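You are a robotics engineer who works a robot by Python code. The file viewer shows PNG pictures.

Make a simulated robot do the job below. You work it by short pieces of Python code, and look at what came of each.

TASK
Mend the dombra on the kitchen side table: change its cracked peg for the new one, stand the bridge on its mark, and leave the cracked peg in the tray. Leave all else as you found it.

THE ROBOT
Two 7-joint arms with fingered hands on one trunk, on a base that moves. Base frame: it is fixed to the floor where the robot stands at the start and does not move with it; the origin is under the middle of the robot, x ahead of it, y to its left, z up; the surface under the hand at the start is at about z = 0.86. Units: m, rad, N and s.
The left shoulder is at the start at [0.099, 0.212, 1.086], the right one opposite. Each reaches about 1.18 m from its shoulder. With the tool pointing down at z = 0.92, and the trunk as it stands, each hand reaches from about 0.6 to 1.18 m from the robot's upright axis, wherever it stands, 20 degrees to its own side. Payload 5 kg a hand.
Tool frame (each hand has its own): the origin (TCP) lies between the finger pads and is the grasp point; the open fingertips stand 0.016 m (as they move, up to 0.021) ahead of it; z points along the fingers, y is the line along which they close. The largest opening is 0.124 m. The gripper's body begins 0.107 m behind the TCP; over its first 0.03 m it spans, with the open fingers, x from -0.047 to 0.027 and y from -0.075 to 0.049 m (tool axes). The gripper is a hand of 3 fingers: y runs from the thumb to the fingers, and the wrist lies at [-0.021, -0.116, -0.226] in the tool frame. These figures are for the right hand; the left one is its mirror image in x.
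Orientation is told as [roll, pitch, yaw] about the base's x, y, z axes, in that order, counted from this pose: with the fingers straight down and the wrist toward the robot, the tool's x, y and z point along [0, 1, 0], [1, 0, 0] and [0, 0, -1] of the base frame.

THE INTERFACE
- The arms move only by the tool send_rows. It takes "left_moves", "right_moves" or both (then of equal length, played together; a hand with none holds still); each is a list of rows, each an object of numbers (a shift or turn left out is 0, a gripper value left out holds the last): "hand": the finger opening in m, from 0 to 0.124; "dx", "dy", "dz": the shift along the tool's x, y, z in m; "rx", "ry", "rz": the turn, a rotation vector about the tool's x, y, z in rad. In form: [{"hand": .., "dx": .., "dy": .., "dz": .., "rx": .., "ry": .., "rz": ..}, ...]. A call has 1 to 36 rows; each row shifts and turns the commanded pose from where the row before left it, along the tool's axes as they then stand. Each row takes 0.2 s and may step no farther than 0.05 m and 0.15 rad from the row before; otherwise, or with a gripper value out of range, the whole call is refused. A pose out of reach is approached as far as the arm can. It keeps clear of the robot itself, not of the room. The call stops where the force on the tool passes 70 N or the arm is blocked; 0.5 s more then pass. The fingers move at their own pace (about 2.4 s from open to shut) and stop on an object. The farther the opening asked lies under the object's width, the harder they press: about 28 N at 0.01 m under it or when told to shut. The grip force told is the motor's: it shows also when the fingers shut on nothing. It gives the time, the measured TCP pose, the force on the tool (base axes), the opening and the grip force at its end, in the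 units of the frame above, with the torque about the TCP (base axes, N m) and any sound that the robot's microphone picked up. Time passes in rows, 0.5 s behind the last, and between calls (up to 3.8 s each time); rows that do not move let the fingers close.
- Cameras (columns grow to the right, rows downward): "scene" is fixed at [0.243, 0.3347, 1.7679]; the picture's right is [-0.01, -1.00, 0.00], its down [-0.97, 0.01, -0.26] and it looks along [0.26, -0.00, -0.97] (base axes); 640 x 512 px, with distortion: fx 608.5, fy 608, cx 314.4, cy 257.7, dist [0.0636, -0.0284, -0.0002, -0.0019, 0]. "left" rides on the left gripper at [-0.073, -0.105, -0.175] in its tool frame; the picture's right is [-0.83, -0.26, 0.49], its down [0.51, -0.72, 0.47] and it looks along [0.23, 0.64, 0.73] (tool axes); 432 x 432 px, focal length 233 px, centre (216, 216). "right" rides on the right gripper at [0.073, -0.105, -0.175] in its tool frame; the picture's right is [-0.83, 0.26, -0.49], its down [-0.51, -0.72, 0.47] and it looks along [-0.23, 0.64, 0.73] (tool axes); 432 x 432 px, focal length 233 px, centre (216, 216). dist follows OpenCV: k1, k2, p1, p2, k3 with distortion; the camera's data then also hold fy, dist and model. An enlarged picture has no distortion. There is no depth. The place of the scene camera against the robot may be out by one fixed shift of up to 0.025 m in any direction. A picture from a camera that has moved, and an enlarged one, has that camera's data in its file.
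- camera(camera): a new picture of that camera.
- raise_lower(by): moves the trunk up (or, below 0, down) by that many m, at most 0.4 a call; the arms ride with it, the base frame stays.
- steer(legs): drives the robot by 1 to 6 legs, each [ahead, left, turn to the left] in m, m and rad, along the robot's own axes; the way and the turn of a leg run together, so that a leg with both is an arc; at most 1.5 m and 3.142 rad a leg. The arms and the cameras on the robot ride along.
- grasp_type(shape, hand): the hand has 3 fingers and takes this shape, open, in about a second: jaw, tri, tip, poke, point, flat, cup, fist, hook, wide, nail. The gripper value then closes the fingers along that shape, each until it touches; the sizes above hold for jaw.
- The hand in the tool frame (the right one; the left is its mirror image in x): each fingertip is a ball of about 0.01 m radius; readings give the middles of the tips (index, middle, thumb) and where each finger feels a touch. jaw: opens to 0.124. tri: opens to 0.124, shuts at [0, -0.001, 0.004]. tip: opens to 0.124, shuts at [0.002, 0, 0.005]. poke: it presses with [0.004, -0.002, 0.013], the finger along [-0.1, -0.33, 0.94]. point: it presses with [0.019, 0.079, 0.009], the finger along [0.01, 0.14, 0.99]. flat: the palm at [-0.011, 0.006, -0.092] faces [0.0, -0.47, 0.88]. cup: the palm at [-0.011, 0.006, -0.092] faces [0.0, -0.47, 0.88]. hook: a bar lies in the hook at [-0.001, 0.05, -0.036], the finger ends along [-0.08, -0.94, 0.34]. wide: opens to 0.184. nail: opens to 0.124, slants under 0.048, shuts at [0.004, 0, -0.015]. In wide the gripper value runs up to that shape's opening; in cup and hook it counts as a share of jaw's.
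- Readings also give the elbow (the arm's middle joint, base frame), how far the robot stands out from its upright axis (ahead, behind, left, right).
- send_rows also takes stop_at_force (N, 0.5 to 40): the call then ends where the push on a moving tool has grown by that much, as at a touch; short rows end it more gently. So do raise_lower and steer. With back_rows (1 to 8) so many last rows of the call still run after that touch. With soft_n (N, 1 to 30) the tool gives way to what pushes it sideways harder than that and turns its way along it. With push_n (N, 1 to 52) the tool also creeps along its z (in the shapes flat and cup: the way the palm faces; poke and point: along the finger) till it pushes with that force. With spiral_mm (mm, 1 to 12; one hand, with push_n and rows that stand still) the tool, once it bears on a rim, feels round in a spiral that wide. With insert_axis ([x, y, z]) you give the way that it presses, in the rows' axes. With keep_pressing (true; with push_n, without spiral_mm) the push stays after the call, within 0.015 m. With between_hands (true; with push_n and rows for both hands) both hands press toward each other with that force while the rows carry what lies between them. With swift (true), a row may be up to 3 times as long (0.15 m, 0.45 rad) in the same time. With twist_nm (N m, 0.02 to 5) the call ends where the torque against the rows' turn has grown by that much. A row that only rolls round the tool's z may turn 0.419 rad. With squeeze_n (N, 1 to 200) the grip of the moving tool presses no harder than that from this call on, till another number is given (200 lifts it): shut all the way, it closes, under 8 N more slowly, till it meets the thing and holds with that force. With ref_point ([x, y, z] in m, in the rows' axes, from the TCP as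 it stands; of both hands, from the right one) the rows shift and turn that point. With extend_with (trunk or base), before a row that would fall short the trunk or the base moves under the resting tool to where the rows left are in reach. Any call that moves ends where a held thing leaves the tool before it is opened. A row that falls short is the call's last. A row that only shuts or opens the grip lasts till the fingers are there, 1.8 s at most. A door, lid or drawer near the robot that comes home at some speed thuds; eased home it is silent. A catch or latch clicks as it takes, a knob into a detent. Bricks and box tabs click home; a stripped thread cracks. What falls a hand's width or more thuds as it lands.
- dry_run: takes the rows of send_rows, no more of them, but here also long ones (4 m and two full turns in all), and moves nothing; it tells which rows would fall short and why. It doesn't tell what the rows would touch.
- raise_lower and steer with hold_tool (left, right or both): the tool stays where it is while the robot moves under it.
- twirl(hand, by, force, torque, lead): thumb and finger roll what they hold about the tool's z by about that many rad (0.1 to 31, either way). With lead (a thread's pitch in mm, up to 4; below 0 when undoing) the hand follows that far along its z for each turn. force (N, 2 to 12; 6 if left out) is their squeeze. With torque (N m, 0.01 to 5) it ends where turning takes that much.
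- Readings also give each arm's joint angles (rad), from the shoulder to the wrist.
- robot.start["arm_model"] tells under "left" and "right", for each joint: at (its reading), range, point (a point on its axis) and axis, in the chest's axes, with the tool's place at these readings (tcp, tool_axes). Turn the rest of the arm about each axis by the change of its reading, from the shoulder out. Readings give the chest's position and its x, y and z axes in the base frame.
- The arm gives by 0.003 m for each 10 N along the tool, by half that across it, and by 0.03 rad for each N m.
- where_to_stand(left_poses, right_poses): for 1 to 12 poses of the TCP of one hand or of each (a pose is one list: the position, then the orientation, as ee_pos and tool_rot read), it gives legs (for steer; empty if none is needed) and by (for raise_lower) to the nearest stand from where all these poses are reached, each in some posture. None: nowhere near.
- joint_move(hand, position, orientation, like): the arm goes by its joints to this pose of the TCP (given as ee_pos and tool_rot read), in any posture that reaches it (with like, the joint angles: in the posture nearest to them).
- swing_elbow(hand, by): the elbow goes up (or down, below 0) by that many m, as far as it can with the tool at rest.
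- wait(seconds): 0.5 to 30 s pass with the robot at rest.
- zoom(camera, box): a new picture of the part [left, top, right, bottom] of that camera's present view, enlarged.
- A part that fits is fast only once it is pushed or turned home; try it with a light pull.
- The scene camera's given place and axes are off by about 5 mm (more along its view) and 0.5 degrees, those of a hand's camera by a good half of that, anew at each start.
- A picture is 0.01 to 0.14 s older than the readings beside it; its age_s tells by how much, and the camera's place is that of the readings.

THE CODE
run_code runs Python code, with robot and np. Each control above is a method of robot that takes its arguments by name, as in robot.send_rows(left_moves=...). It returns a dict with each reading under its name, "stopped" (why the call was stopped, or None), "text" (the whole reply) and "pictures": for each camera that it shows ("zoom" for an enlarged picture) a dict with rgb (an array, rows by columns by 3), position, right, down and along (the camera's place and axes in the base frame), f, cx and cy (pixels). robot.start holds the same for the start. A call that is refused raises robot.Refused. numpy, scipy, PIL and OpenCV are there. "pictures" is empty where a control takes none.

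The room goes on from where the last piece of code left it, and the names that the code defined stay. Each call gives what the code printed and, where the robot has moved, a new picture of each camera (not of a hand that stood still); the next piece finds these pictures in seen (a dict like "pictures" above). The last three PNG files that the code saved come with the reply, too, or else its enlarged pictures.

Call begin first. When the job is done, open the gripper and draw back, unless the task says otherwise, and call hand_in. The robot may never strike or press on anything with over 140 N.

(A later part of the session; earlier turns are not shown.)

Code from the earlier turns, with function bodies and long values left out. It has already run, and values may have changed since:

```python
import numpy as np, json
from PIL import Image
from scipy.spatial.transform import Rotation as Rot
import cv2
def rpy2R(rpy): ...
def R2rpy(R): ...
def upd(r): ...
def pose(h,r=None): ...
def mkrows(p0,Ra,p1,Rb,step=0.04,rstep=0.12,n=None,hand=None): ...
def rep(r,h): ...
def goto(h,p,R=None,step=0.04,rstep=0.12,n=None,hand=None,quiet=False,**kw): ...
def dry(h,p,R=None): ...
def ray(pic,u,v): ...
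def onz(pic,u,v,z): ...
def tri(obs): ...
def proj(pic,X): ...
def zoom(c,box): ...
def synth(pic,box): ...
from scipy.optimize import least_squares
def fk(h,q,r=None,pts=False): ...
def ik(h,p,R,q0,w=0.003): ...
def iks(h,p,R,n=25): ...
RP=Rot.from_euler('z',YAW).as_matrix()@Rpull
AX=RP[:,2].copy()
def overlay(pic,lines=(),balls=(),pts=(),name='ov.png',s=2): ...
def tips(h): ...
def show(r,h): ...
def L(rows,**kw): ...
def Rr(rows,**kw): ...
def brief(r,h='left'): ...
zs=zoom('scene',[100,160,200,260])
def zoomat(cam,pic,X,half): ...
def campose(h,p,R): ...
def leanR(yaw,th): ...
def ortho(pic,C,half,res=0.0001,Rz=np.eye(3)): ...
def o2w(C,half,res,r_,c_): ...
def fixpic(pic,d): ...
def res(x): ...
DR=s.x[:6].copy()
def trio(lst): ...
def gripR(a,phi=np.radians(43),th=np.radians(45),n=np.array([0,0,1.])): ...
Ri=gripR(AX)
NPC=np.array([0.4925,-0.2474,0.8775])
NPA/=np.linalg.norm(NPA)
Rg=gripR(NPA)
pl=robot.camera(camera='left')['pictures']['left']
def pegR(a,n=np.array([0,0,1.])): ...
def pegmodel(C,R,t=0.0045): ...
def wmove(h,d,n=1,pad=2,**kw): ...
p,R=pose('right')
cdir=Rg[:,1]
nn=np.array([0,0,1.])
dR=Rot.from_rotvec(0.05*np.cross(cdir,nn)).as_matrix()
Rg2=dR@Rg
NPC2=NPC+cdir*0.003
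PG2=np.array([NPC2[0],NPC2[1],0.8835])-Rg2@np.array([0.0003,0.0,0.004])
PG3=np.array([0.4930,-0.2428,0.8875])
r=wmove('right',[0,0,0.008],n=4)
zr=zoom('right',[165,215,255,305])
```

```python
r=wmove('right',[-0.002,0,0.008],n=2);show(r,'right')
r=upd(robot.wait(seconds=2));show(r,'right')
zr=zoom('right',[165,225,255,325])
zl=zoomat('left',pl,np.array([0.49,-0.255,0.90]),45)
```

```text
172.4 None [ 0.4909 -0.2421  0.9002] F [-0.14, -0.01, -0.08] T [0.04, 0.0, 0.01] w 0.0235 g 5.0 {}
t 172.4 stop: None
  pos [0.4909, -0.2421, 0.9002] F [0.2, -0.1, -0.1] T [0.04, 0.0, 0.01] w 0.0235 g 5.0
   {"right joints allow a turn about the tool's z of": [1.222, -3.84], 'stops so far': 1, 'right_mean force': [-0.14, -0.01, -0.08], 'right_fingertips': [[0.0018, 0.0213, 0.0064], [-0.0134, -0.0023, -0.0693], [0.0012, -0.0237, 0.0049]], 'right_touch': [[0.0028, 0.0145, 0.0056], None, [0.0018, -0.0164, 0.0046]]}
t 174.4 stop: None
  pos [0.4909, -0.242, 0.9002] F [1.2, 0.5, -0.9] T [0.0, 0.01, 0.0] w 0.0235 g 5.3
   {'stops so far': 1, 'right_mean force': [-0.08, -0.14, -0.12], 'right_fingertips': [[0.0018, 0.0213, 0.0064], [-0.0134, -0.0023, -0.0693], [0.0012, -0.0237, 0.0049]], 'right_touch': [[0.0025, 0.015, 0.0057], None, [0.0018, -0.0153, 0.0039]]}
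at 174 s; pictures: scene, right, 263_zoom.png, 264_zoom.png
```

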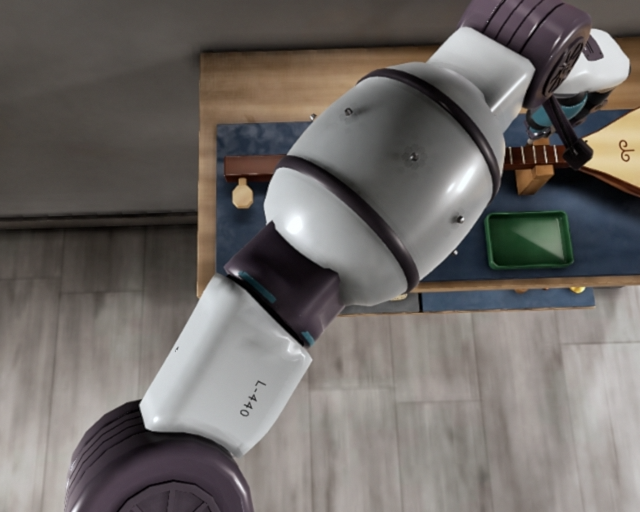

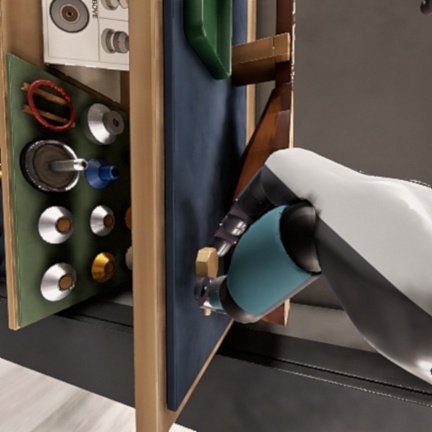

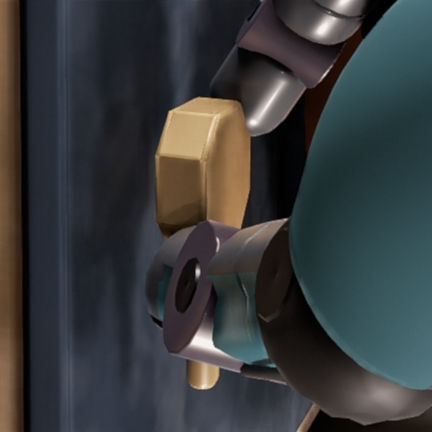

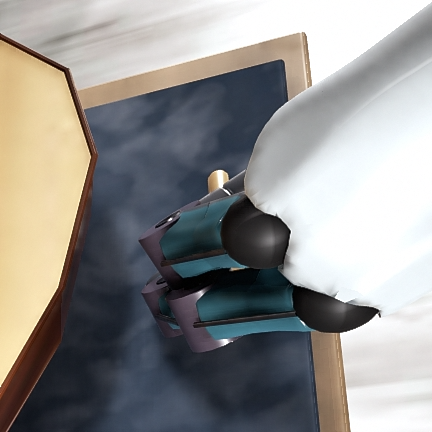

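```python
zr_hold0=zr
r=goto('left',[0.56,0.50,1.10],[0,0,0],step=0.03,rstep=0.08,quiet=True);show(r,'left');print(r['left_joint angles'],r['left_elbow'])
def path_rows(h,wps,step=0.02,rstep=0.07):
    pc,Rc=pose(h);rows=[]
    for p_,R_ in wps:
        rows+=mkrows(pc,Rc,np.array(p_,float),R_,step,rstep);pc,Rc=np.array(p_,float),R_
    return rows
wps=[([0.482,-0.22,0.915],Rg),([0.485,-0.13,0.94],Rg),([0.49,0.12,0.94],Rg),([0.495,0.30,0.95],Ri),([0.52,0.386,0.953],Ri)]
rows=path_rows('right',wps,0.05,0.15);print(len(rows));print(robot.dry_run(right_moves=rows)['text'])
```

```text
t 177.9 stop: None
  pos [0.5613, 0.4996, 1.1013] F [0.2, -0.3, 0.1] T [0.0, -0.02, 0.02] w 0.0079 g 12.4
   {"left joints allow a turn about the tool's z of": [1.92, -2.269], 'stops so far': 1, 'left_fingertips': [[-0.0127, 0.0133, 0.0057], [0.0117, 0.0129, 0.0055], [-0.0013, -0.0137, 0.0028]], 'left_touch': [[-0.0125, 0.0061, 0.0049], [0.0118, 0.006, 0.0039], [0.0001, -0.0062, 0.0042]]}
[0.066, 2.084, 0.663, 1.557, 1.787, -0.995, 0.358] [0.0117, 0.6167, 1.2934]
22
every row is in reach
right fingertips at the last pose, as now bent (base frame): [[0.508, 0.402, 0.947], [0.495, 0.354, 1.011], [0.54, 0.368, 0.949]]
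at 178 s; pictures: scene, left
```

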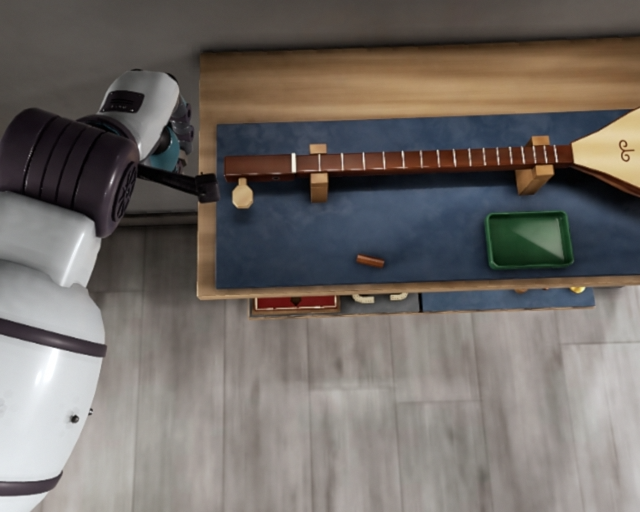

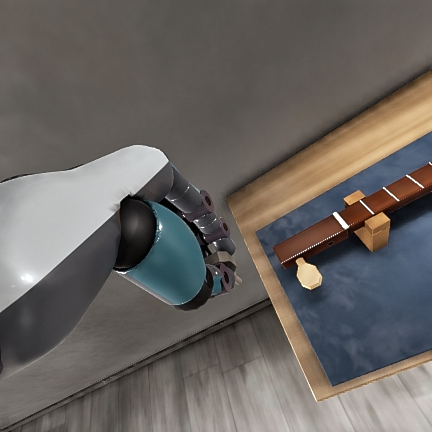

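```python
r=Rr(path_rows('right',wps[:2],0.012,0.07),stop_at_force=5)
assert not r['stopped'] and r.get('right_touch')
r=Rr(path_rows('right',wps[2:3],0.015,0.07))
assert not r['stopped'] and r.get('right_touch')
r=Rr(path_rows('right',wps[3:4],0.012,0.055))
print(r['right_joint angles'],r['right_elbow'])
zr=zoom('right',[165,225,255,325])
```

```text
t 183.4 stop: None
  pos [0.4858, -0.1312, 0.9415] F [-0.8, 0.2, 0.1] T [0.02, -0.01, -0.01] w 0.0235 g 5.7
   {"right joints allow a turn about the tool's z of": [0.873, -3.84], 'stops so far': 1, 'right_fingertips': [[0.0018, 0.0213, 0.0064], [-0.0134, -0.0023, -0.0693], [0.0012, -0.0237, 0.0049]], 'right_touch': [[0.0019, 0.014, 0.0061], None, [0.0006, -0.0159, 0.0044]]}
t 187.3 stop: None
  pos [0.4921, 0.1195, 0.9371] F [-0.2, 0.6, 0.8] T [0.0, 0.03, 0.0] w 0.0235 g 4.9
   {"right joints allow a turn about the tool's z of": [2.094, -3.665], 'stops so far': 1, 'right_fingertips': [[0.0018, 0.0213, 0.0064], [-0.0134, -0.0023, -0.0693], [0.0012, -0.0237, 0.0049]], 'right_touch': [[0.0018, 0.0145, 0.0057], None, [0.0004, -0.016, 0.0054]]}
t 193.7 stop: None
  pos [0.4929, 0.2992, 0.9517] F [0.6, -0.3, 0.3] T [0.03, 0.0, 0.04] w 0.0242 g 5.0
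   {"right joints allow a turn about the tool's z of": [0.524, -2.967], 'stops so far': 1, 'right_fingertips': [[0.0018, 0.0213, 0.0064], [-0.0114, -0.0031, -0.0705], [-0.0002, -0.0243, 0.003]], 'right_touch': [[0.002, 0.0152, 0.0053], None, [0.0004, -0.0167, 0.004]]}
[2.169, 0.26, -1.447, 1.585, 1.869, -0.759, -1.424] [0.328, -0.3022, 1.0782]
at 194 s; pictures: scene, right, 272_zoom.png
```

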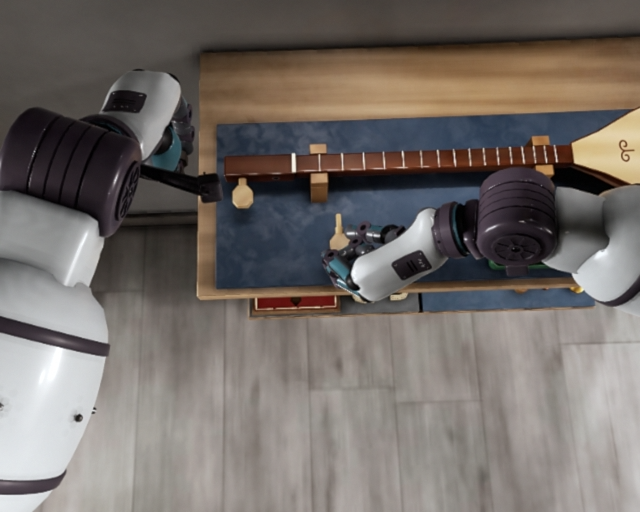

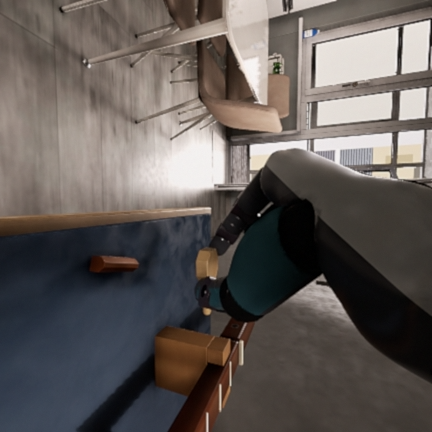

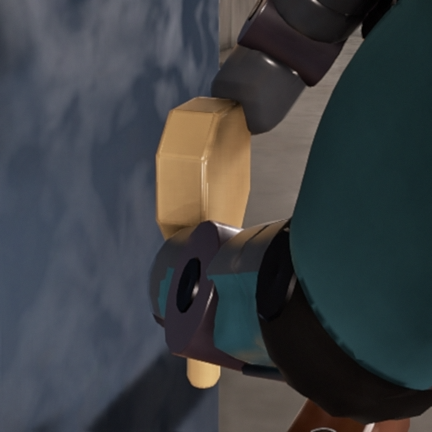

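```python
r=goto('right',[0.505,0.387,0.956],Ri,step=0.012,quiet=True,stop_at_force=4);brief(r,'right')
r=goto('right',[0.5265,0.3873,0.956],Ri,step=0.006,quiet=True,stop_at_force=3);brief(r,'right')
r=upd(robot.wait(seconds=0.6));show(r,'right')
HOLE=np.array([0.5962,0.3907,0.9452])
def look3():
    global zs,zr,zl
    zs=zoom('scene',[235,150,320,235])
    zr=zoom('right',[165,235,265,335])
    pl=robot.camera(camera='left')['pictures']['left']
    zl=zoomat('left',pl,HOLE-AX*0.025,40)
look3()
```

```text
197.8 None [0.5056 0.3879 0.9574] F [-0.4, -0.1, -0.2] T [0.01, 0.03, -0.03] w 0.0242 g 5.9 {}
199.3 None [0.5258 0.3876 0.956 ] F [0.0, 0.6, 1.0] T [0.0, -0.03, 0.0] w 0.0242 g 5.7 {}
t 199.9 stop: None
  pos [0.5258, 0.3875, 0.956] F [-0.1, -0.2, 0.0] T [0.0, 0.0, -0.01] w 0.0242 g 4.6
   {'stops so far': 1, 'right_mean force': [0.03, 0.25, -0.04], 'right_fingertips': [[0.0018, 0.0213, 0.0064], [-0.0114, -0.0031, -0.0705], [-0.0002, -0.0243, 0.003]], 'right_touch': [[0.0022, 0.0154, 0.0047], None, [0.0004, -0.0159, 0.0046]]}
at 200 s; pictures: scene, right, 277_zoom.png, 278_zoom.png, 280_zoom.png
```

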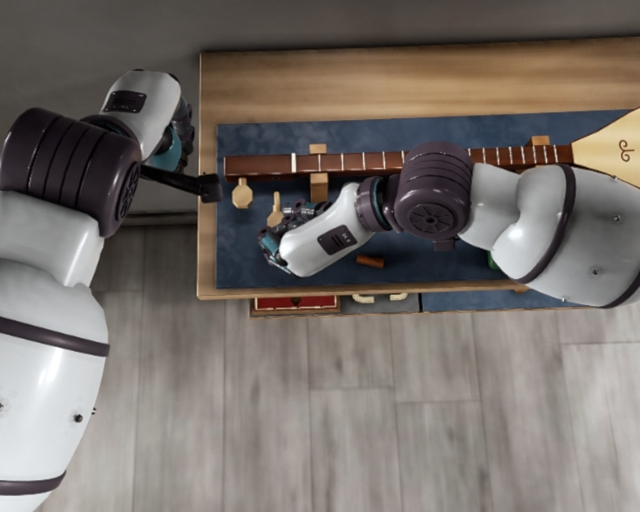

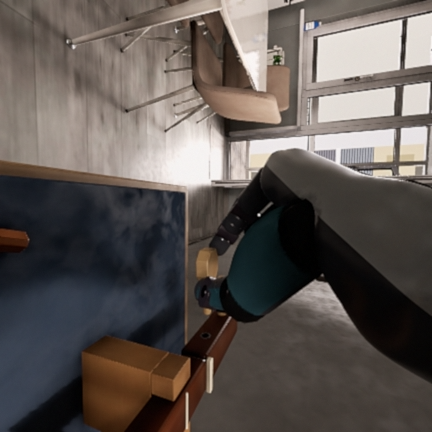

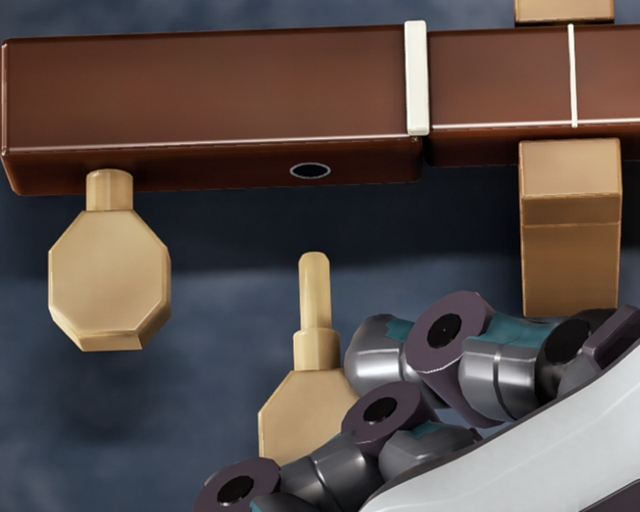

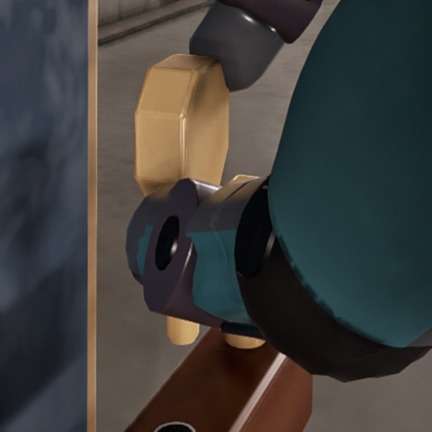

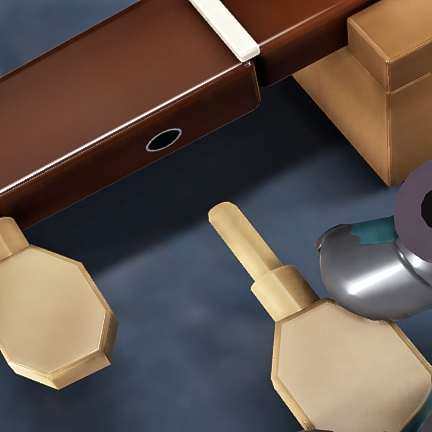

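```python
zr=zoom('right',[165,243,265,343])
def anchor(pic,uv,X=None):
    X=HOLE if X is None else X
    o,d=ray(pic,*uv);q=dict(pic);v=X-o;q['position']=o+(v-d*(v@d));return q
Image.fromarray(cv2.resize(zr['rgb'],None,fx=2,fy=2,interpolation=cv2.INTER_CUBIC)).save('a.png')
zsA=anchor(zs,(310,170.5));zlA=anchor(zl,(164,139.5))
print(zsA['position']-zs['position'],zlA['position']-zl['position'],proj(fixpic(zr,DR),HOLE))
Cn=np.array([0.5305,0.3887,0.9452])
overlay(zsA,pegmodel(Cn,pegR(AX)),name='ov1.png');overlay(zlA,pegmodel(Cn,pegR(AX)),name='ov2.png')
```

```text
[0.0134 0.0038 0.0058] [0.0011 0.0009 0.0004] [174.9592 398.9119]
at 200 s; pictures: a.png, ov1.png, ov2.png
```

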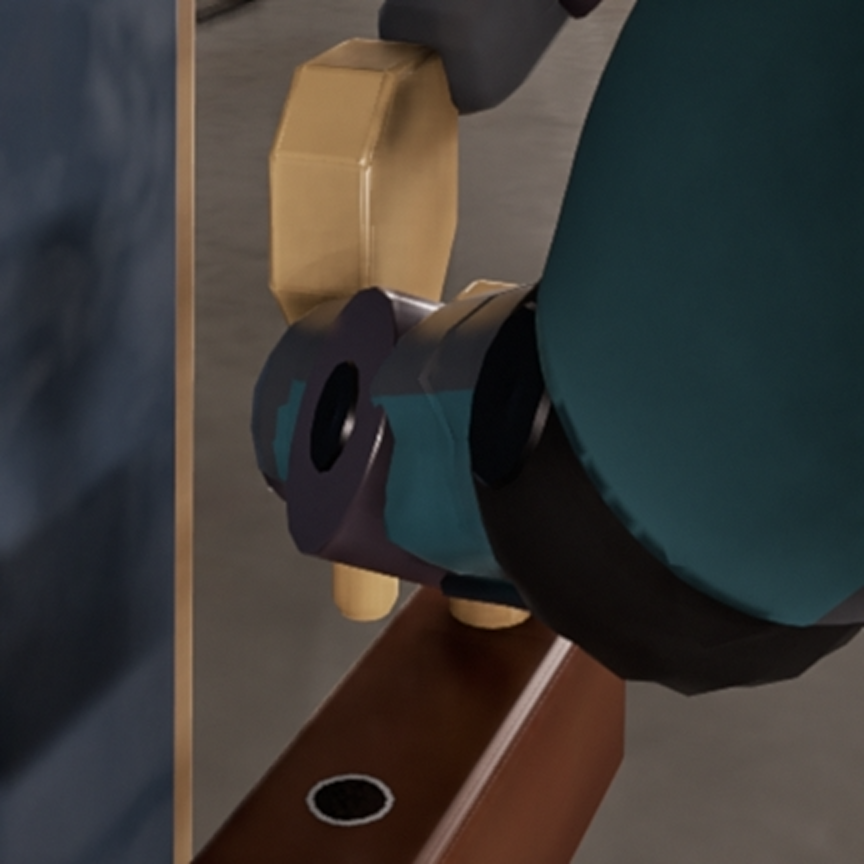

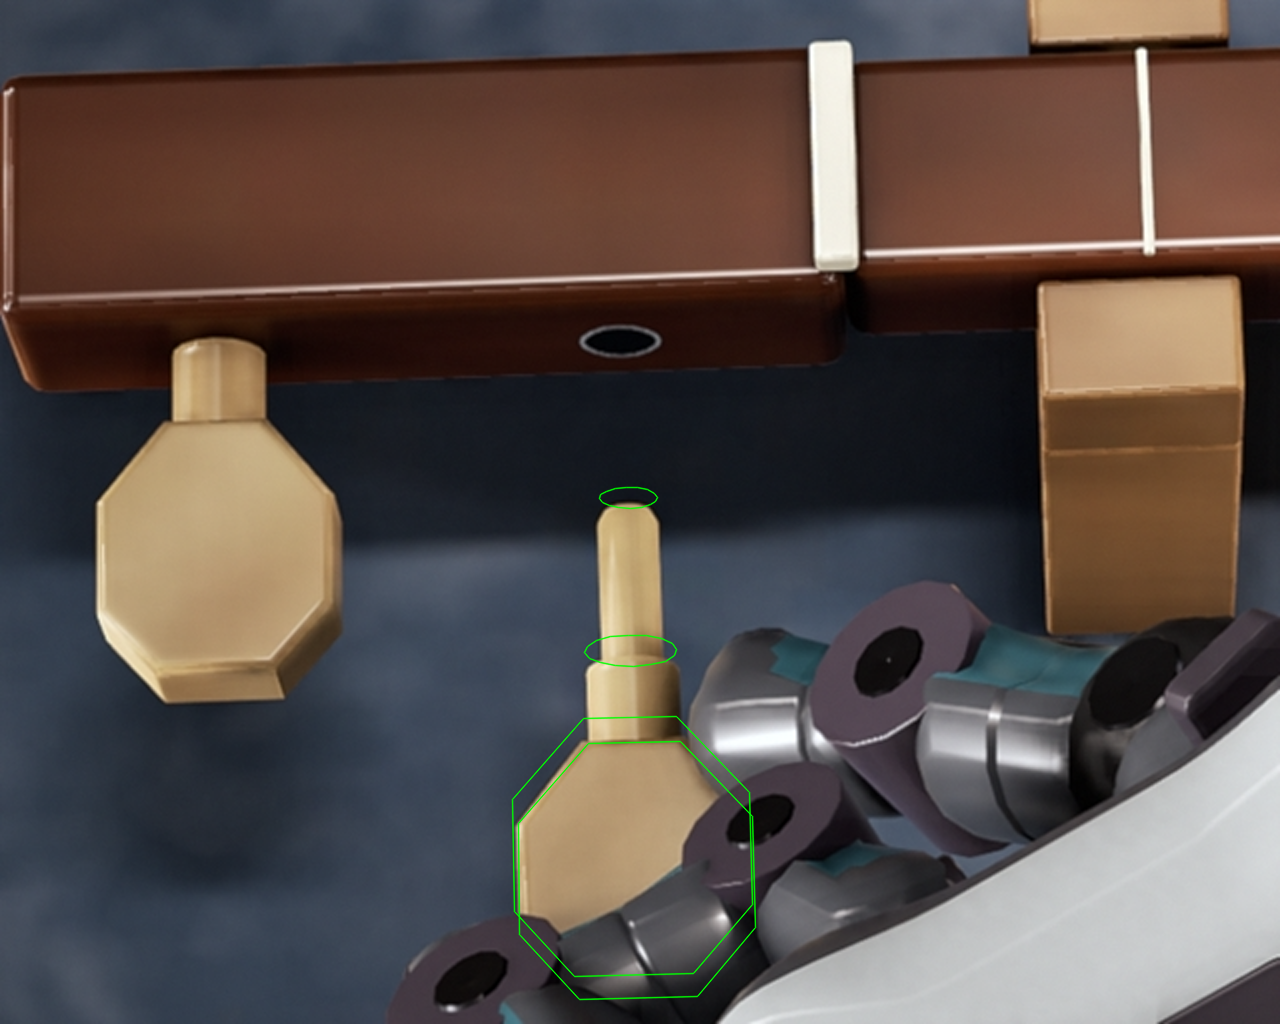

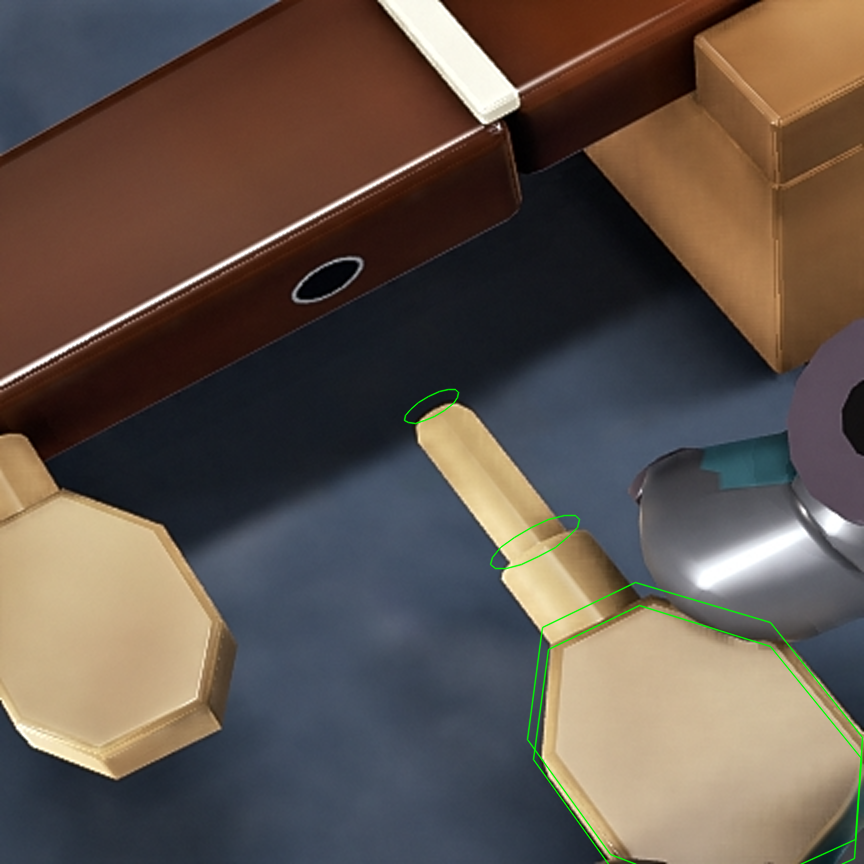

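```python
zrA=anchor(fixpic(zr,DR),(175,399.5))
cor=[(zrA,(-0.014,0.0045,-0.0077),(362,158)),(zrA,(-0.014,-0.0045,-0.0077),(275,153)),(zrA,(-0.014,-0.0045,0.0062),(276,287)),(zrA,(-0.007,0.0045,-0.016),(381,70)),(zrA,(-0.007,-0.0045,-0.016),(298,66)),(zrA,(0,0,0.0455),(364,612)),
(zsA,(0,0,0.0455),(627,511)),(zsA,(0,0,0.026),(632,672)),(zsA,(0.0055,0.0045,0.016),(584,742)),(zsA,(-0.0055,0.0045,0.016),(682,741)),(zsA,(0.014,0.0045,0.0062),(517,824)),(zsA,(0.014,0.0045,-0.0077),(520,930)),
(zlA,(0,0,0.0455),(441,418)),(zlA,(0,0,0.026),(547,555)),(zlA,(0.0055,0.0045,0.016),(551,646)),(zlA,(0.014,0.0045,0.0062),(543,755)),(zlA,(-0.0055,0.0045,0.016),(645,603))]
Rb=pegR(AX);print(Rb)
def f(x):
    R=Rot.from_rotvec(x[3:]).as_matrix()@Rb;o=[]
    for pic,m,uv in cor:
        X=x[:3]+R@np.array(m);o+=list((proj(pic,X)-np.array(uv)/2)/pic['f']*((X-pic['position'])@pic['along'])*1000)
    return o
s2=least_squares(f,np.r_[Cn,0,0,0]);print(s2.x,np.round(s2.fun,1))
Cf=s2.x[:3];Rf=Rot.from_rotvec(s2.x[3:]).as_matrix()@Rb
tip=Cf+Rf[:,2]*0.0455;print('tip',tip,'axis',Rf[:,2],'tip-hole in (l,n,a)',Rb.T@(tip-HOLE))
overlay(zrA,pegmodel(Cf,Rf),name='ov1.png');overlay(zlA,pegmodel(Cf,Rf),name='ov2.png')
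p,R=pose('right');C_t=R.T@(Cf-p);R_t=R.T@Rf;print(C_t)
```

```text
[[-0.02    0.      0.9998]
 [ 0.9998 -0.      0.02  ]
 [ 0.      1.      0.    ]]
[ 0.528   0.3882  0.9462 -0.0872 -0.0148  0.0089] [-0.3  0.4 -0.   0.3 -0.   0.3 -0.1 -0.5 -0.  -0.6 -0.2 -0.8  0.1  0.2
  0.  -0.7 -0.1 -0.5 -0.8 -1.2 -0.4 -0.4 -0.4  0.4  0.3  0.   0.3  0.1
  0.6 -0.   0.1  0.6  0.4 -0.7]
tip [0.5735 0.3895 0.9468] axis [0.9995 0.0295 0.0126] tip-hole in (l,n,a) [-0.0007  0.0016 -0.0227]
[ 0.0055 -0.001   0.0083]
at 200 s; pictures: ov1.png, ov2.png
```

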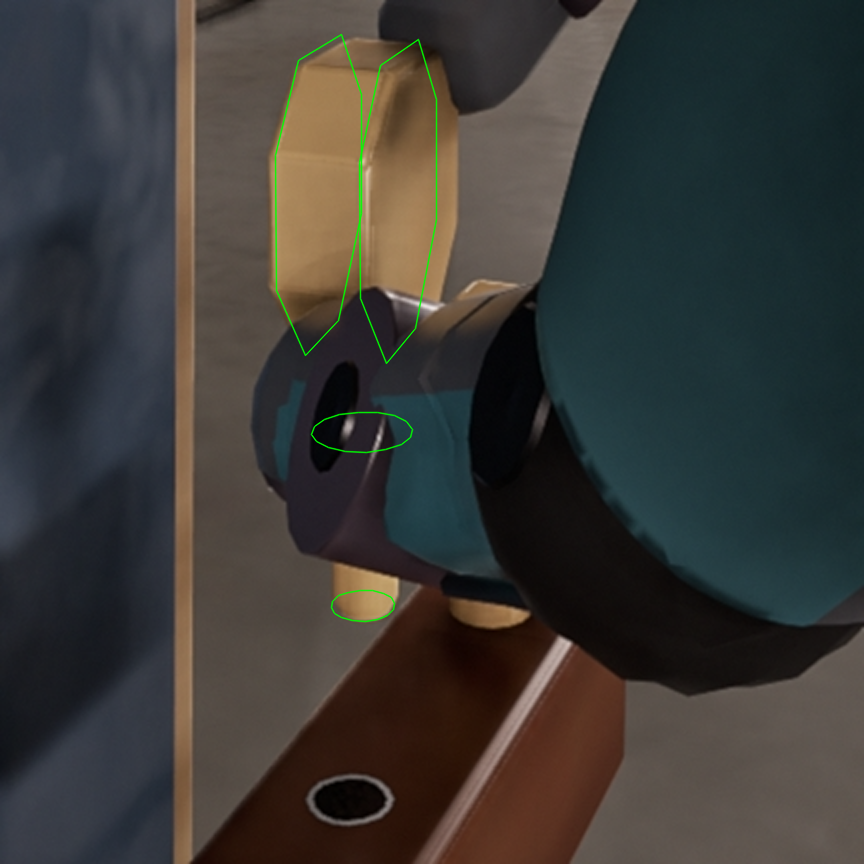

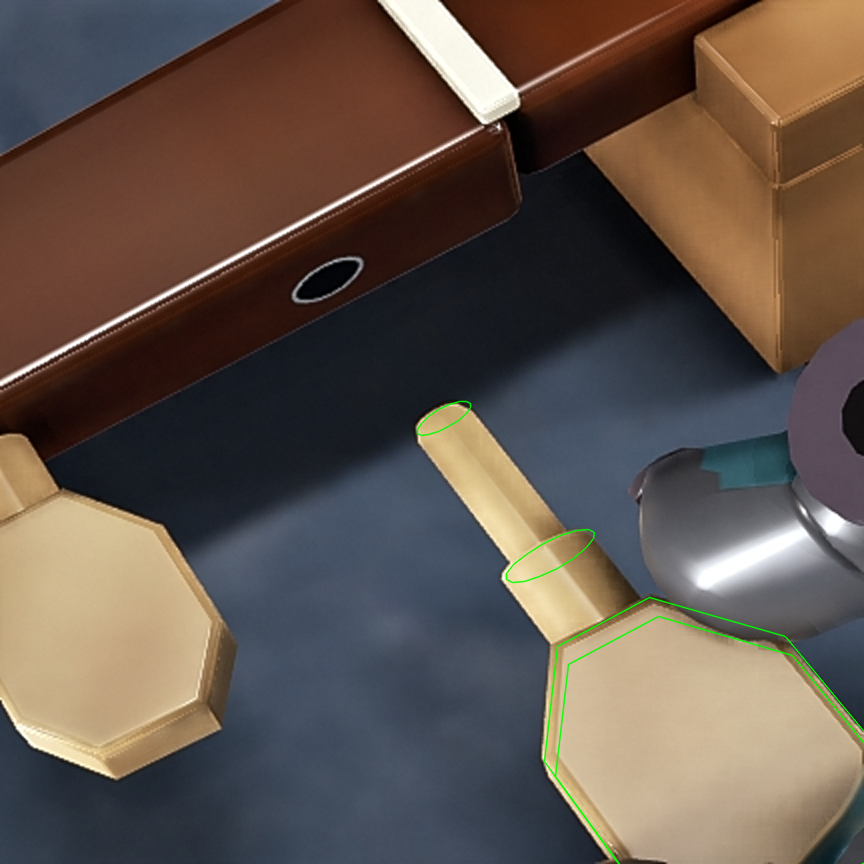

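```python
Lv=Rb[:,0];Nv=Rb[:,1]
r=wmove('right',Lv*0.0007-Nv*0.0016+AX*0.0187,n=5,stop_at_force=2)
r=upd(robot.wait(seconds=0.6));brief(r,'right')
def look3():
    global zs,zr,zl
    zs=zoom('scene',[245,155,309,219])
    zr=zoom('right',[175,270,245,340])
    pl=robot.camera(camera='left')['pictures']['left']
    zl=zoomat('left',pl,HOLE-AX*0.012,30)
look3()
p,R=pose('right');print('pred tip',Rb.T@(p+R@C_t+R@R_t[:,2]*0.0455-HOLE))
```

```text
201.5 None [0.5458 0.3889 0.9562] F [0.4, 0.31, -0.16] T [0.01, 0.05, 0.05] w 0.0242 g 6.1 {}
202.1 None [0.5458 0.3889 0.9563] F [-0.19, 0.19, 0.15] T [0.0, -0.01, -0.03] w 0.0242 g 6.0 {}
pred tip [ 0.0003  0.0019 -0.0027]
at 202 s; pictures: scene, right, 285_zoom.png, 286_zoom.png, 288_zoom.png
```

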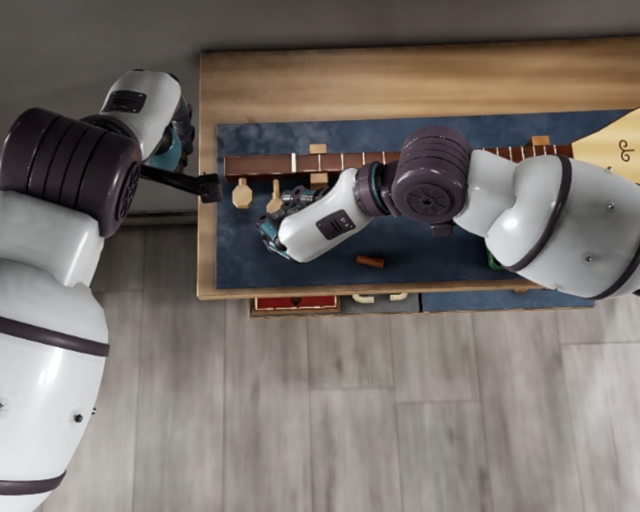

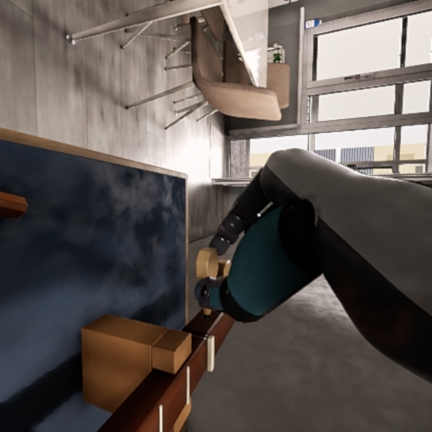

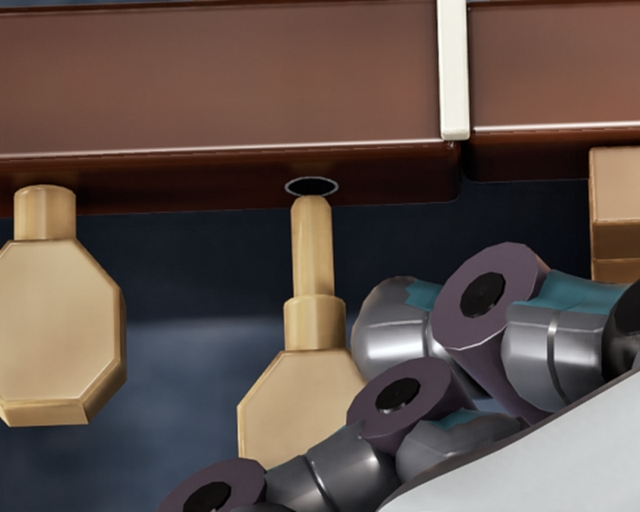

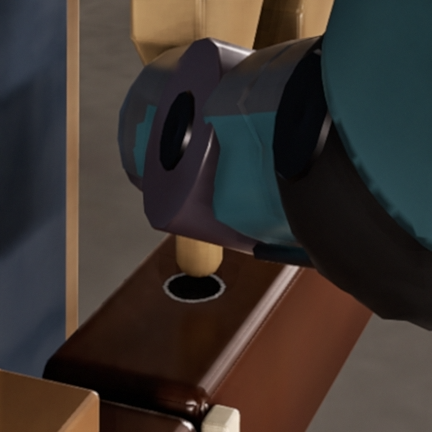

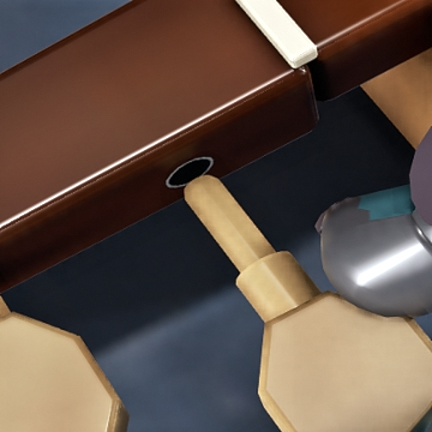

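```python
def ptip():
    p,R=pose('right');return Rb.T@(p+R@C_t+R@R_t[:,2]*0.0455-HOLE)
r=wmove('right',-Nv*0.0009,pad=3);print(ptip())
zr=zoom('right',[175,270,245,340])
for i in range(5):
    r=wmove('right',AX*0.002,n=2,pad=2,stop_at_force=2.5);print('   tip',ptip())
    if r['stopped'] or np.linalg.norm(r['right_mean force'])>1.5: break
look3()
```

```text
203.0 None [0.5458 0.3881 0.9541] F [0.26, -0.04, 0.0] T [-0.01, 0.02, -0.01] w 0.0242 g 5.4 {}
[-0.0005 -0.0003 -0.0027]
204.0 None [0.5483 0.387  0.9543] F [0.2, -0.17, 0.18] T [0.0, -0.03, 0.02] w 0.0242 g 5.3 {}
   tip [-0.0017 -0.0001 -0.0003]
205.4 None [0.5502 0.3881 0.9542] F [0.42, 0.3, 0.02] T [0.03, -0.01, -0.02] w 0.0242 g 5.5 {}
   tip [-0.0006 -0.0002  0.0017]
206.3 None [0.5513 0.3876 0.9542] F [0.03, -0.05, -0.01] T [-0.03, 0.01, -0.01] w 0.0244 g 5.5 {}
   tip [-0.0012 -0.0002  0.0028]
207.5 None [0.5537 0.3878 0.954 ] F [0.13, 0.18, -0.03] T [-0.03, 0.0, 0.04] w 0.0246 g 5.3 {}
   tip [-0.001  -0.0004  0.0052]
209.1 None [0.5553 0.388  0.9545] F [-0.52, 0.82, -0.07] T [0.0, 0.0, 0.07] w 0.0248 g 5.3 {}
   tip [-0.0008  0.0001  0.0068]
at 209 s; pictures: scene, right, 297_zoom.png, 298_zoom.png, 300_zoom.png
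```

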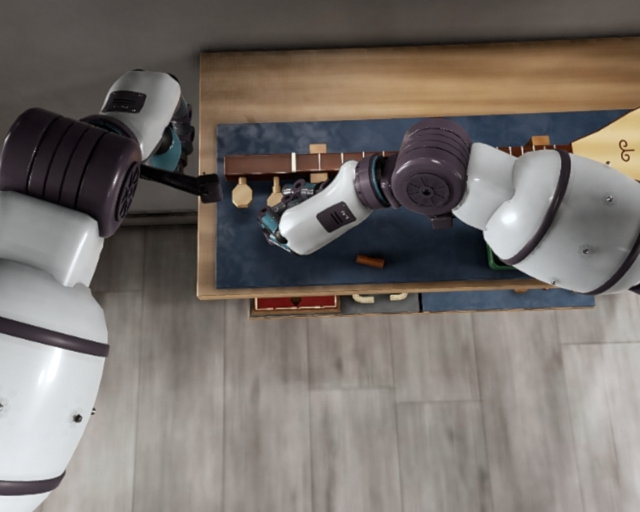

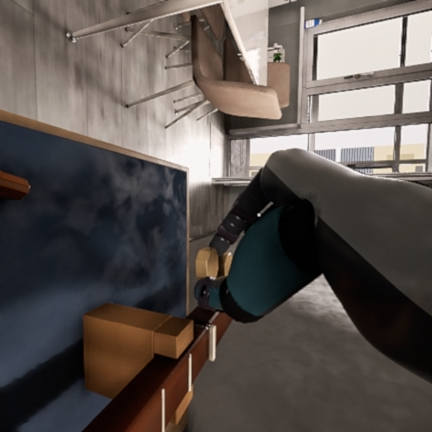

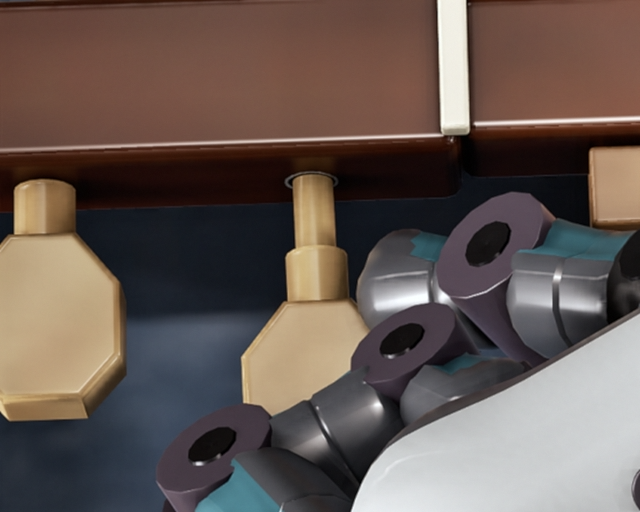

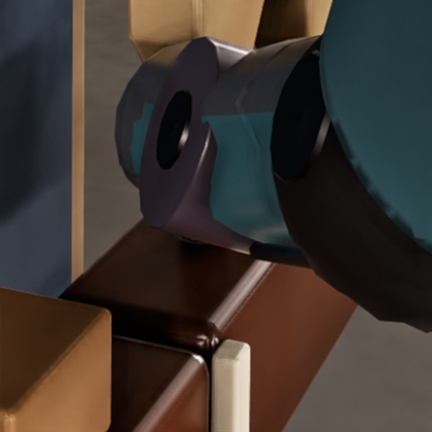

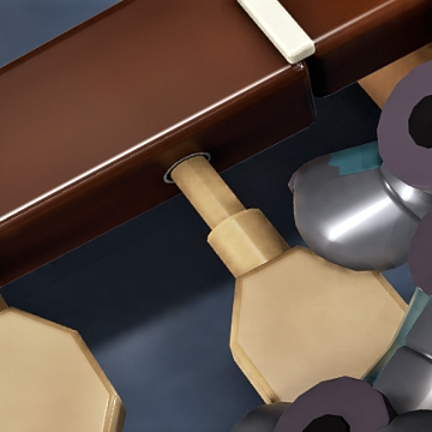

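```python
r=wmove('right',Lv*0.0007+AX*0.001,pad=2,stop_at_force=2.5);print('   tip',ptip())
for i in range(7):
    r=wmove('right',AX*0.0012,n=1,pad=2,stop_at_force=3);print('   tip',ptip(),r.get('right_touch'))
    if r['stopped'] or np.linalg.norm(r['right_mean force'])>3.0 or ptip()[2]>0.0145: break
look3()
```

```text
209.9 None [0.5562 0.3875 0.9547] F [-0.73, 1.17, 0.26] T [0.02, -0.03, 0.05] w 0.0248 g 5.4 {}
   tip [-0.0017  0.0004  0.0077]
210.7 None [0.5571 0.3884 0.954 ] F [-1.88, 0.72, 0.19] T [0.02, 0.0, 0.06] w 0.0249 g 5.8 {}
   tip [-0.0009 -0.0003  0.0086] [[0.0015, 0.0153, 0.0063], None, [0.0008, -0.0149, 0.0043]]
211.8 None [0.5585 0.3887 0.9547] F [-2.03, 0.14, 0.58] T [0.01, -0.01, 0.07] w 0.0218 g 5.5 {}
   tip [-0.0006  0.0004  0.01  ] [[0.002, 0.0158, 0.0063], None, [0.0014, -0.0138, 0.005]]
212.9 None [0.5593 0.3888 0.9551] F [-2.75, 0.02, -0.12] T [-0.01, 0.0, 0.02] w 0.0233 g 12.1 {}
   tip [-0.0005  0.0008  0.0108] [[0.0018, 0.0154, 0.0056], None, [0.0011, -0.0151, 0.0033]]
214.0 None [0.56   0.389  0.9531] F [-2.12, 0.02, 0.36] T [0.02, -0.01, 0.02] w 0.0228 g 5.2 {}
   tip [-0.0003 -0.0012  0.0115] [[0.0022, 0.0155, 0.0053], None, [0.0012, -0.0155, 0.0038]]
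215.1 None [0.5616 0.3883 0.9537] F [-2.15, -0.2, 0.12] T [0.0, 0.0, 0.02] w 0.023 g 8.6 {}
   tip [-0.001  -0.0006  0.0131] [[0.0016, 0.0156, 0.0055], None, [0.0014, -0.0151, 0.0039]]
216.2 None [0.5629 0.3879 0.9547] F [-2.08, 0.32, 0.09] T [-0.01, 0.01, -0.01] w 0.0234 g 5.1 {}
   tip [-0.0015  0.0004  0.0144] [[0.0022, 0.0162, 0.0062], None, [0.0005, -0.0153, 0.0033]]
217.3 None [0.5641 0.388  0.9542] F [-2.12, 0.25, 0.48] T [-0.02, -0.01, 0.01] w 0.0221 g 7.5 {}
   tip [-0.0014 -0.0001  0.0156] [[0.0019, 0.0163, 0.006], None, [0.0006, -0.0154, 0.0052]]
at 217 s; pictures: scene, right, 310_zoom.png, 311_zoom.png, 313_zoom.png
```

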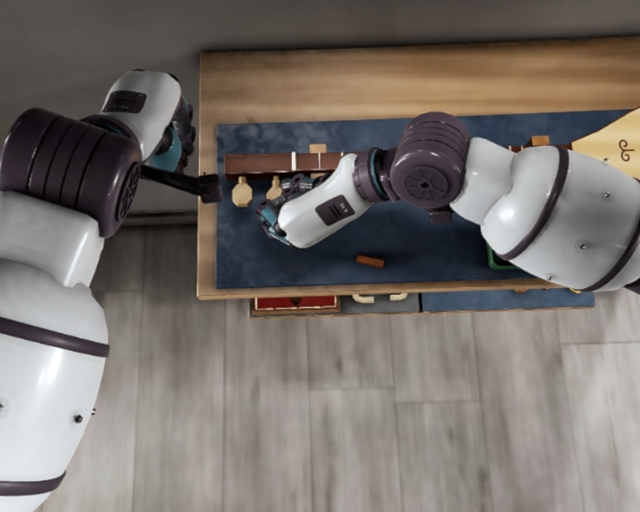

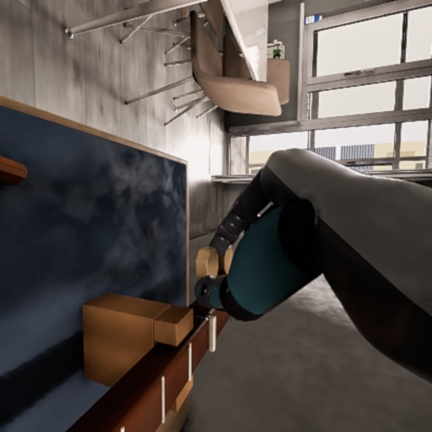

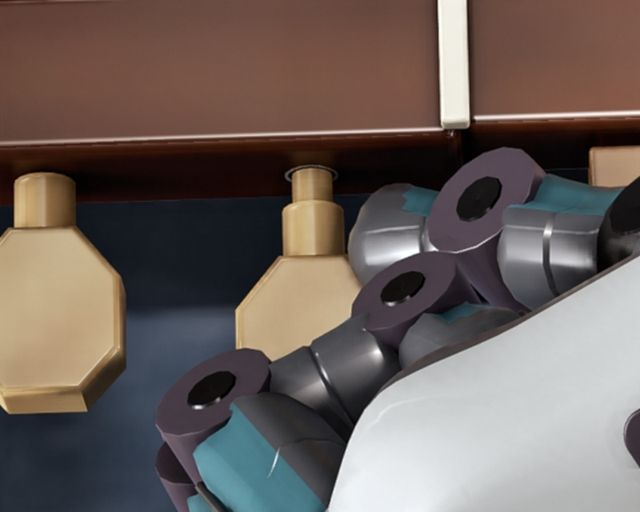

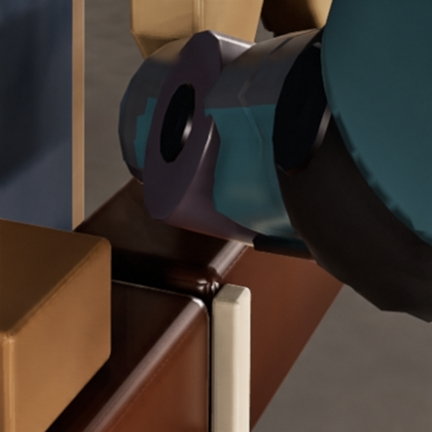

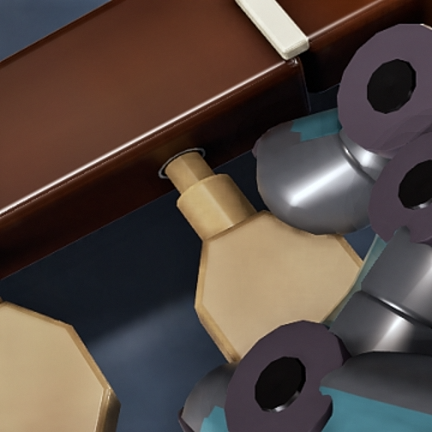

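```python
r=wmove('right',-AX*0.0007,pad=1)
r=Rr([{'hand':0.037}]+[{}]*4)
r=wmove('right',Nv*0.012-AX*0.002,n=4,pad=0,stop_at_force=3)
r=wmove('right',Nv*0.03-AX*0.02,n=4,pad=0,stop_at_force=3)
r=goto('right',[0.47,0.33,1.03],Ri,quiet=True);print(r['right_joint angles'])
zs=zoom('scene',[225,145,309,229])
o=iks('right',[0.56,0.39,0.9452],RP)
dry('right',[0.48,0.36,1.0],RP)
```

```text
218.3 None [0.564  0.388  0.9542] F [-0.2, -0.3, -0.1] T [-0.01, 0.03, 0.0] w 0.0235 g 5.2 {}
t 220.2 stop: None
  pos [0.5642, 0.3881, 0.9541] F [0.0, 0.5, 0.1] T [0.03, 0.02, 0.02] w 0.0379 g 0.0
   {"right joints allow a turn about the tool's z of": [0.524, -2.094], 'stops so far': 1, 'right_mean force': [-0.3, -0.12, 0.17], 'right_fingertips': [[0.0006, 0.0291, 0.0046], [-0.0128, -0.0034, -0.0565], [0.0005, -0.0299, 0.0035]]}
221.4 None [0.5624 0.3879 0.9664] F [0.0, 0.0, 0.4] T [-0.04, 0.01, -0.02] w 0.0379 g 0.1 {}
223.3 None [0.5422 0.3874 0.9958] F [0.1, 0.0, 0.6] T [0.01, -0.01, 0.05] w 0.0379 g 0.0 {}
[2.272, 0.204, -1.412, 1.574, 1.883, -0.796, -1.323]
[ 2.17 -0.3  -1.6   1.28  0.62 -1.55 -1.56] margin 0.1 elbow [ 0.3028 -0.035   1.0725]
[ 2.31 -0.32 -1.75  1.28 -2.34  1.45  1.7 ] margin 0.09 elbow [ 0.2987 -0.0293  1.1303]
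every row is in reach
right fingertips at the last pose, as now bent (base frame): [[0.484, 0.359, 0.97], [0.422, 0.372, 1.003], [0.482, 0.36, 1.029]]
at 225 s; pictures: scene, right, 320_zoom.png
```

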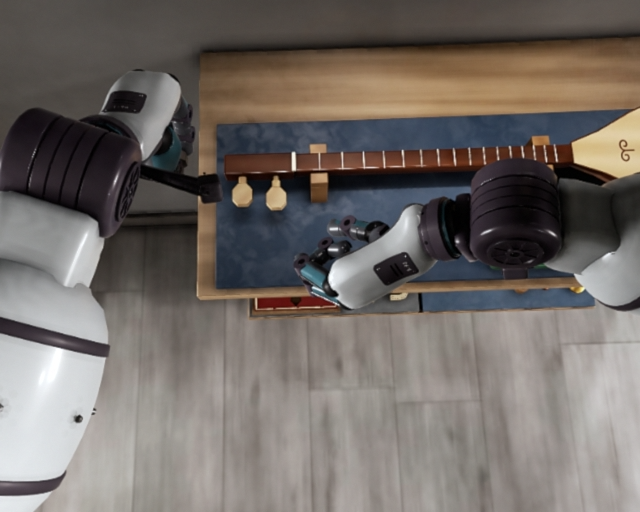

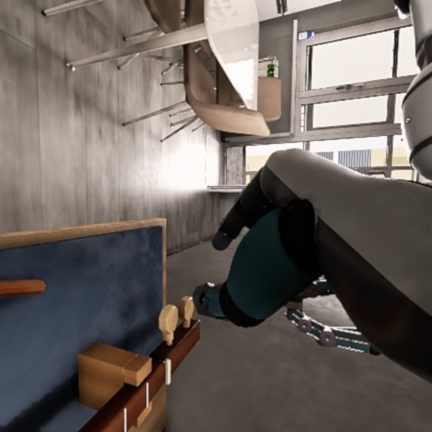

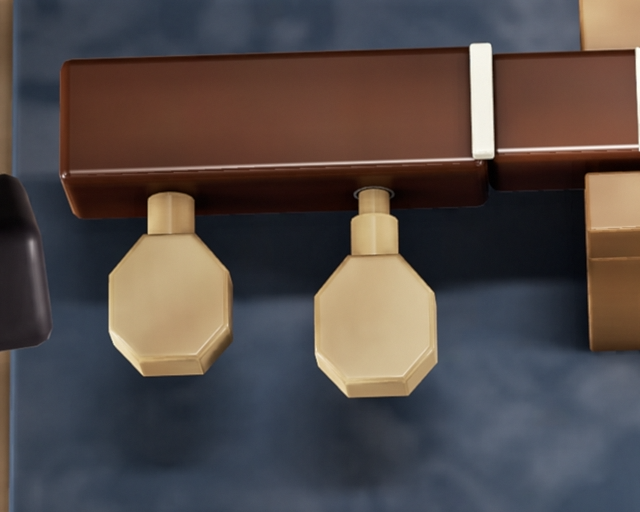

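```python
RP2=Rot.from_euler('z',0.2).as_matrix()@RP
r=upd(robot.grasp_type(shape='tri',hand='right'))
r=Rr([{'hand':0.034},{}])
# head centre now: hole moved back ~2.2 mm, peg 6.4 mm short
HOLE2=HOLE+AX*0.0022
Cn=HOLE2-AX*(0.026+0.0064);print(Cn)
Pgrip=Cn-RP2[:,2]*0.0045
wps=[([0.48,0.35,1.01],RP2),(Pgrip-RP2[:,2]*0.055+[0,0,0.01],RP2),(Pgrip-RP2[:,2]*0.04,RP2),(Pgrip+AX*0.012,RP2)]
print(robot.dry_run(right_moves=path_rows('right',wps,0.04,0.14))['text'])
r=Rr(path_rows('right',wps[:2],0.02,0.09),stop_at_force=6)
r=goto('right',wps[2][0],RP2,step=0.006,stop_at_force=3)
r=upd(robot.wait(seconds=0.5));brief(r,'right')
zs=zoom('scene',[235,160,320,245])
pl=robot.camera(camera='left')['pictures']['left'];zl=zoomat('left',pl,Cn-AX*0.02,45)
```

```text
t 227.9 stop: None
  pos [0.4707, 0.3299, 1.0322] F [-0.2, 0.1, 0.2] T [-0.01, -0.03, 0.04] w 0.0356 g 0.0
   {"right joints allow a turn about the tool's z of": [0.524, -2.443], 'stops so far': 1, 'right_mean force': [0.13, -0.03, 0.04], 'right_fingertips': [[0.0113, 0.0259, 0.0045], [-0.0117, 0.0262, 0.0048], [-0.0002, -0.0283, 0.0032]]}
[0.566  0.3901 0.9452]
every row is in reach
right fingertips at the last pose, as now bent (base frame): [[0.58, 0.379, 0.918], [0.575, 0.403, 0.918], [0.576, 0.391, 0.972]]
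t 234.7 stop: None
  pos [0.5082, 0.3772, 0.9557] F [-0.9, -0.2, -0.5] T [-0.01, -0.04, -0.01] w 0.0351 g 0.1
   {"right joints allow a turn about the tool's z of": [2.443, -1.222], 'stops so far': 1, 'right_fingertips': [[0.0113, 0.0259, 0.0045], [-0.0117, 0.0266, 0.0043], [-0.0002, -0.0283, 0.0032]]}
t 236.1 stopped None
   right ee_pos [0.5234, 0.38, 0.9437]
   right tool_rot [-0.873, 1.562, 2.487]
   right force [0.2, 0.1, 0.5]
   right wrist_torque [0.01, -0.03, 0.0]
   right width 0.0351
   right gripper_force 0.2
   right joint angles [2.206, -0.182, -1.623, 1.522, 0.653, -1.468, -1.576]
   right elbow [0.3192, -0.094, 1.0848]
236.6 None [0.5234 0.3799 0.9436] F [-0.1, 0.29, -0.01] T [0.0, 0.01, -0.02] w 0.0351 g 0.0 {}
at 237 s; pictures: scene, right, 329_zoom.png, 331_zoom.png
```

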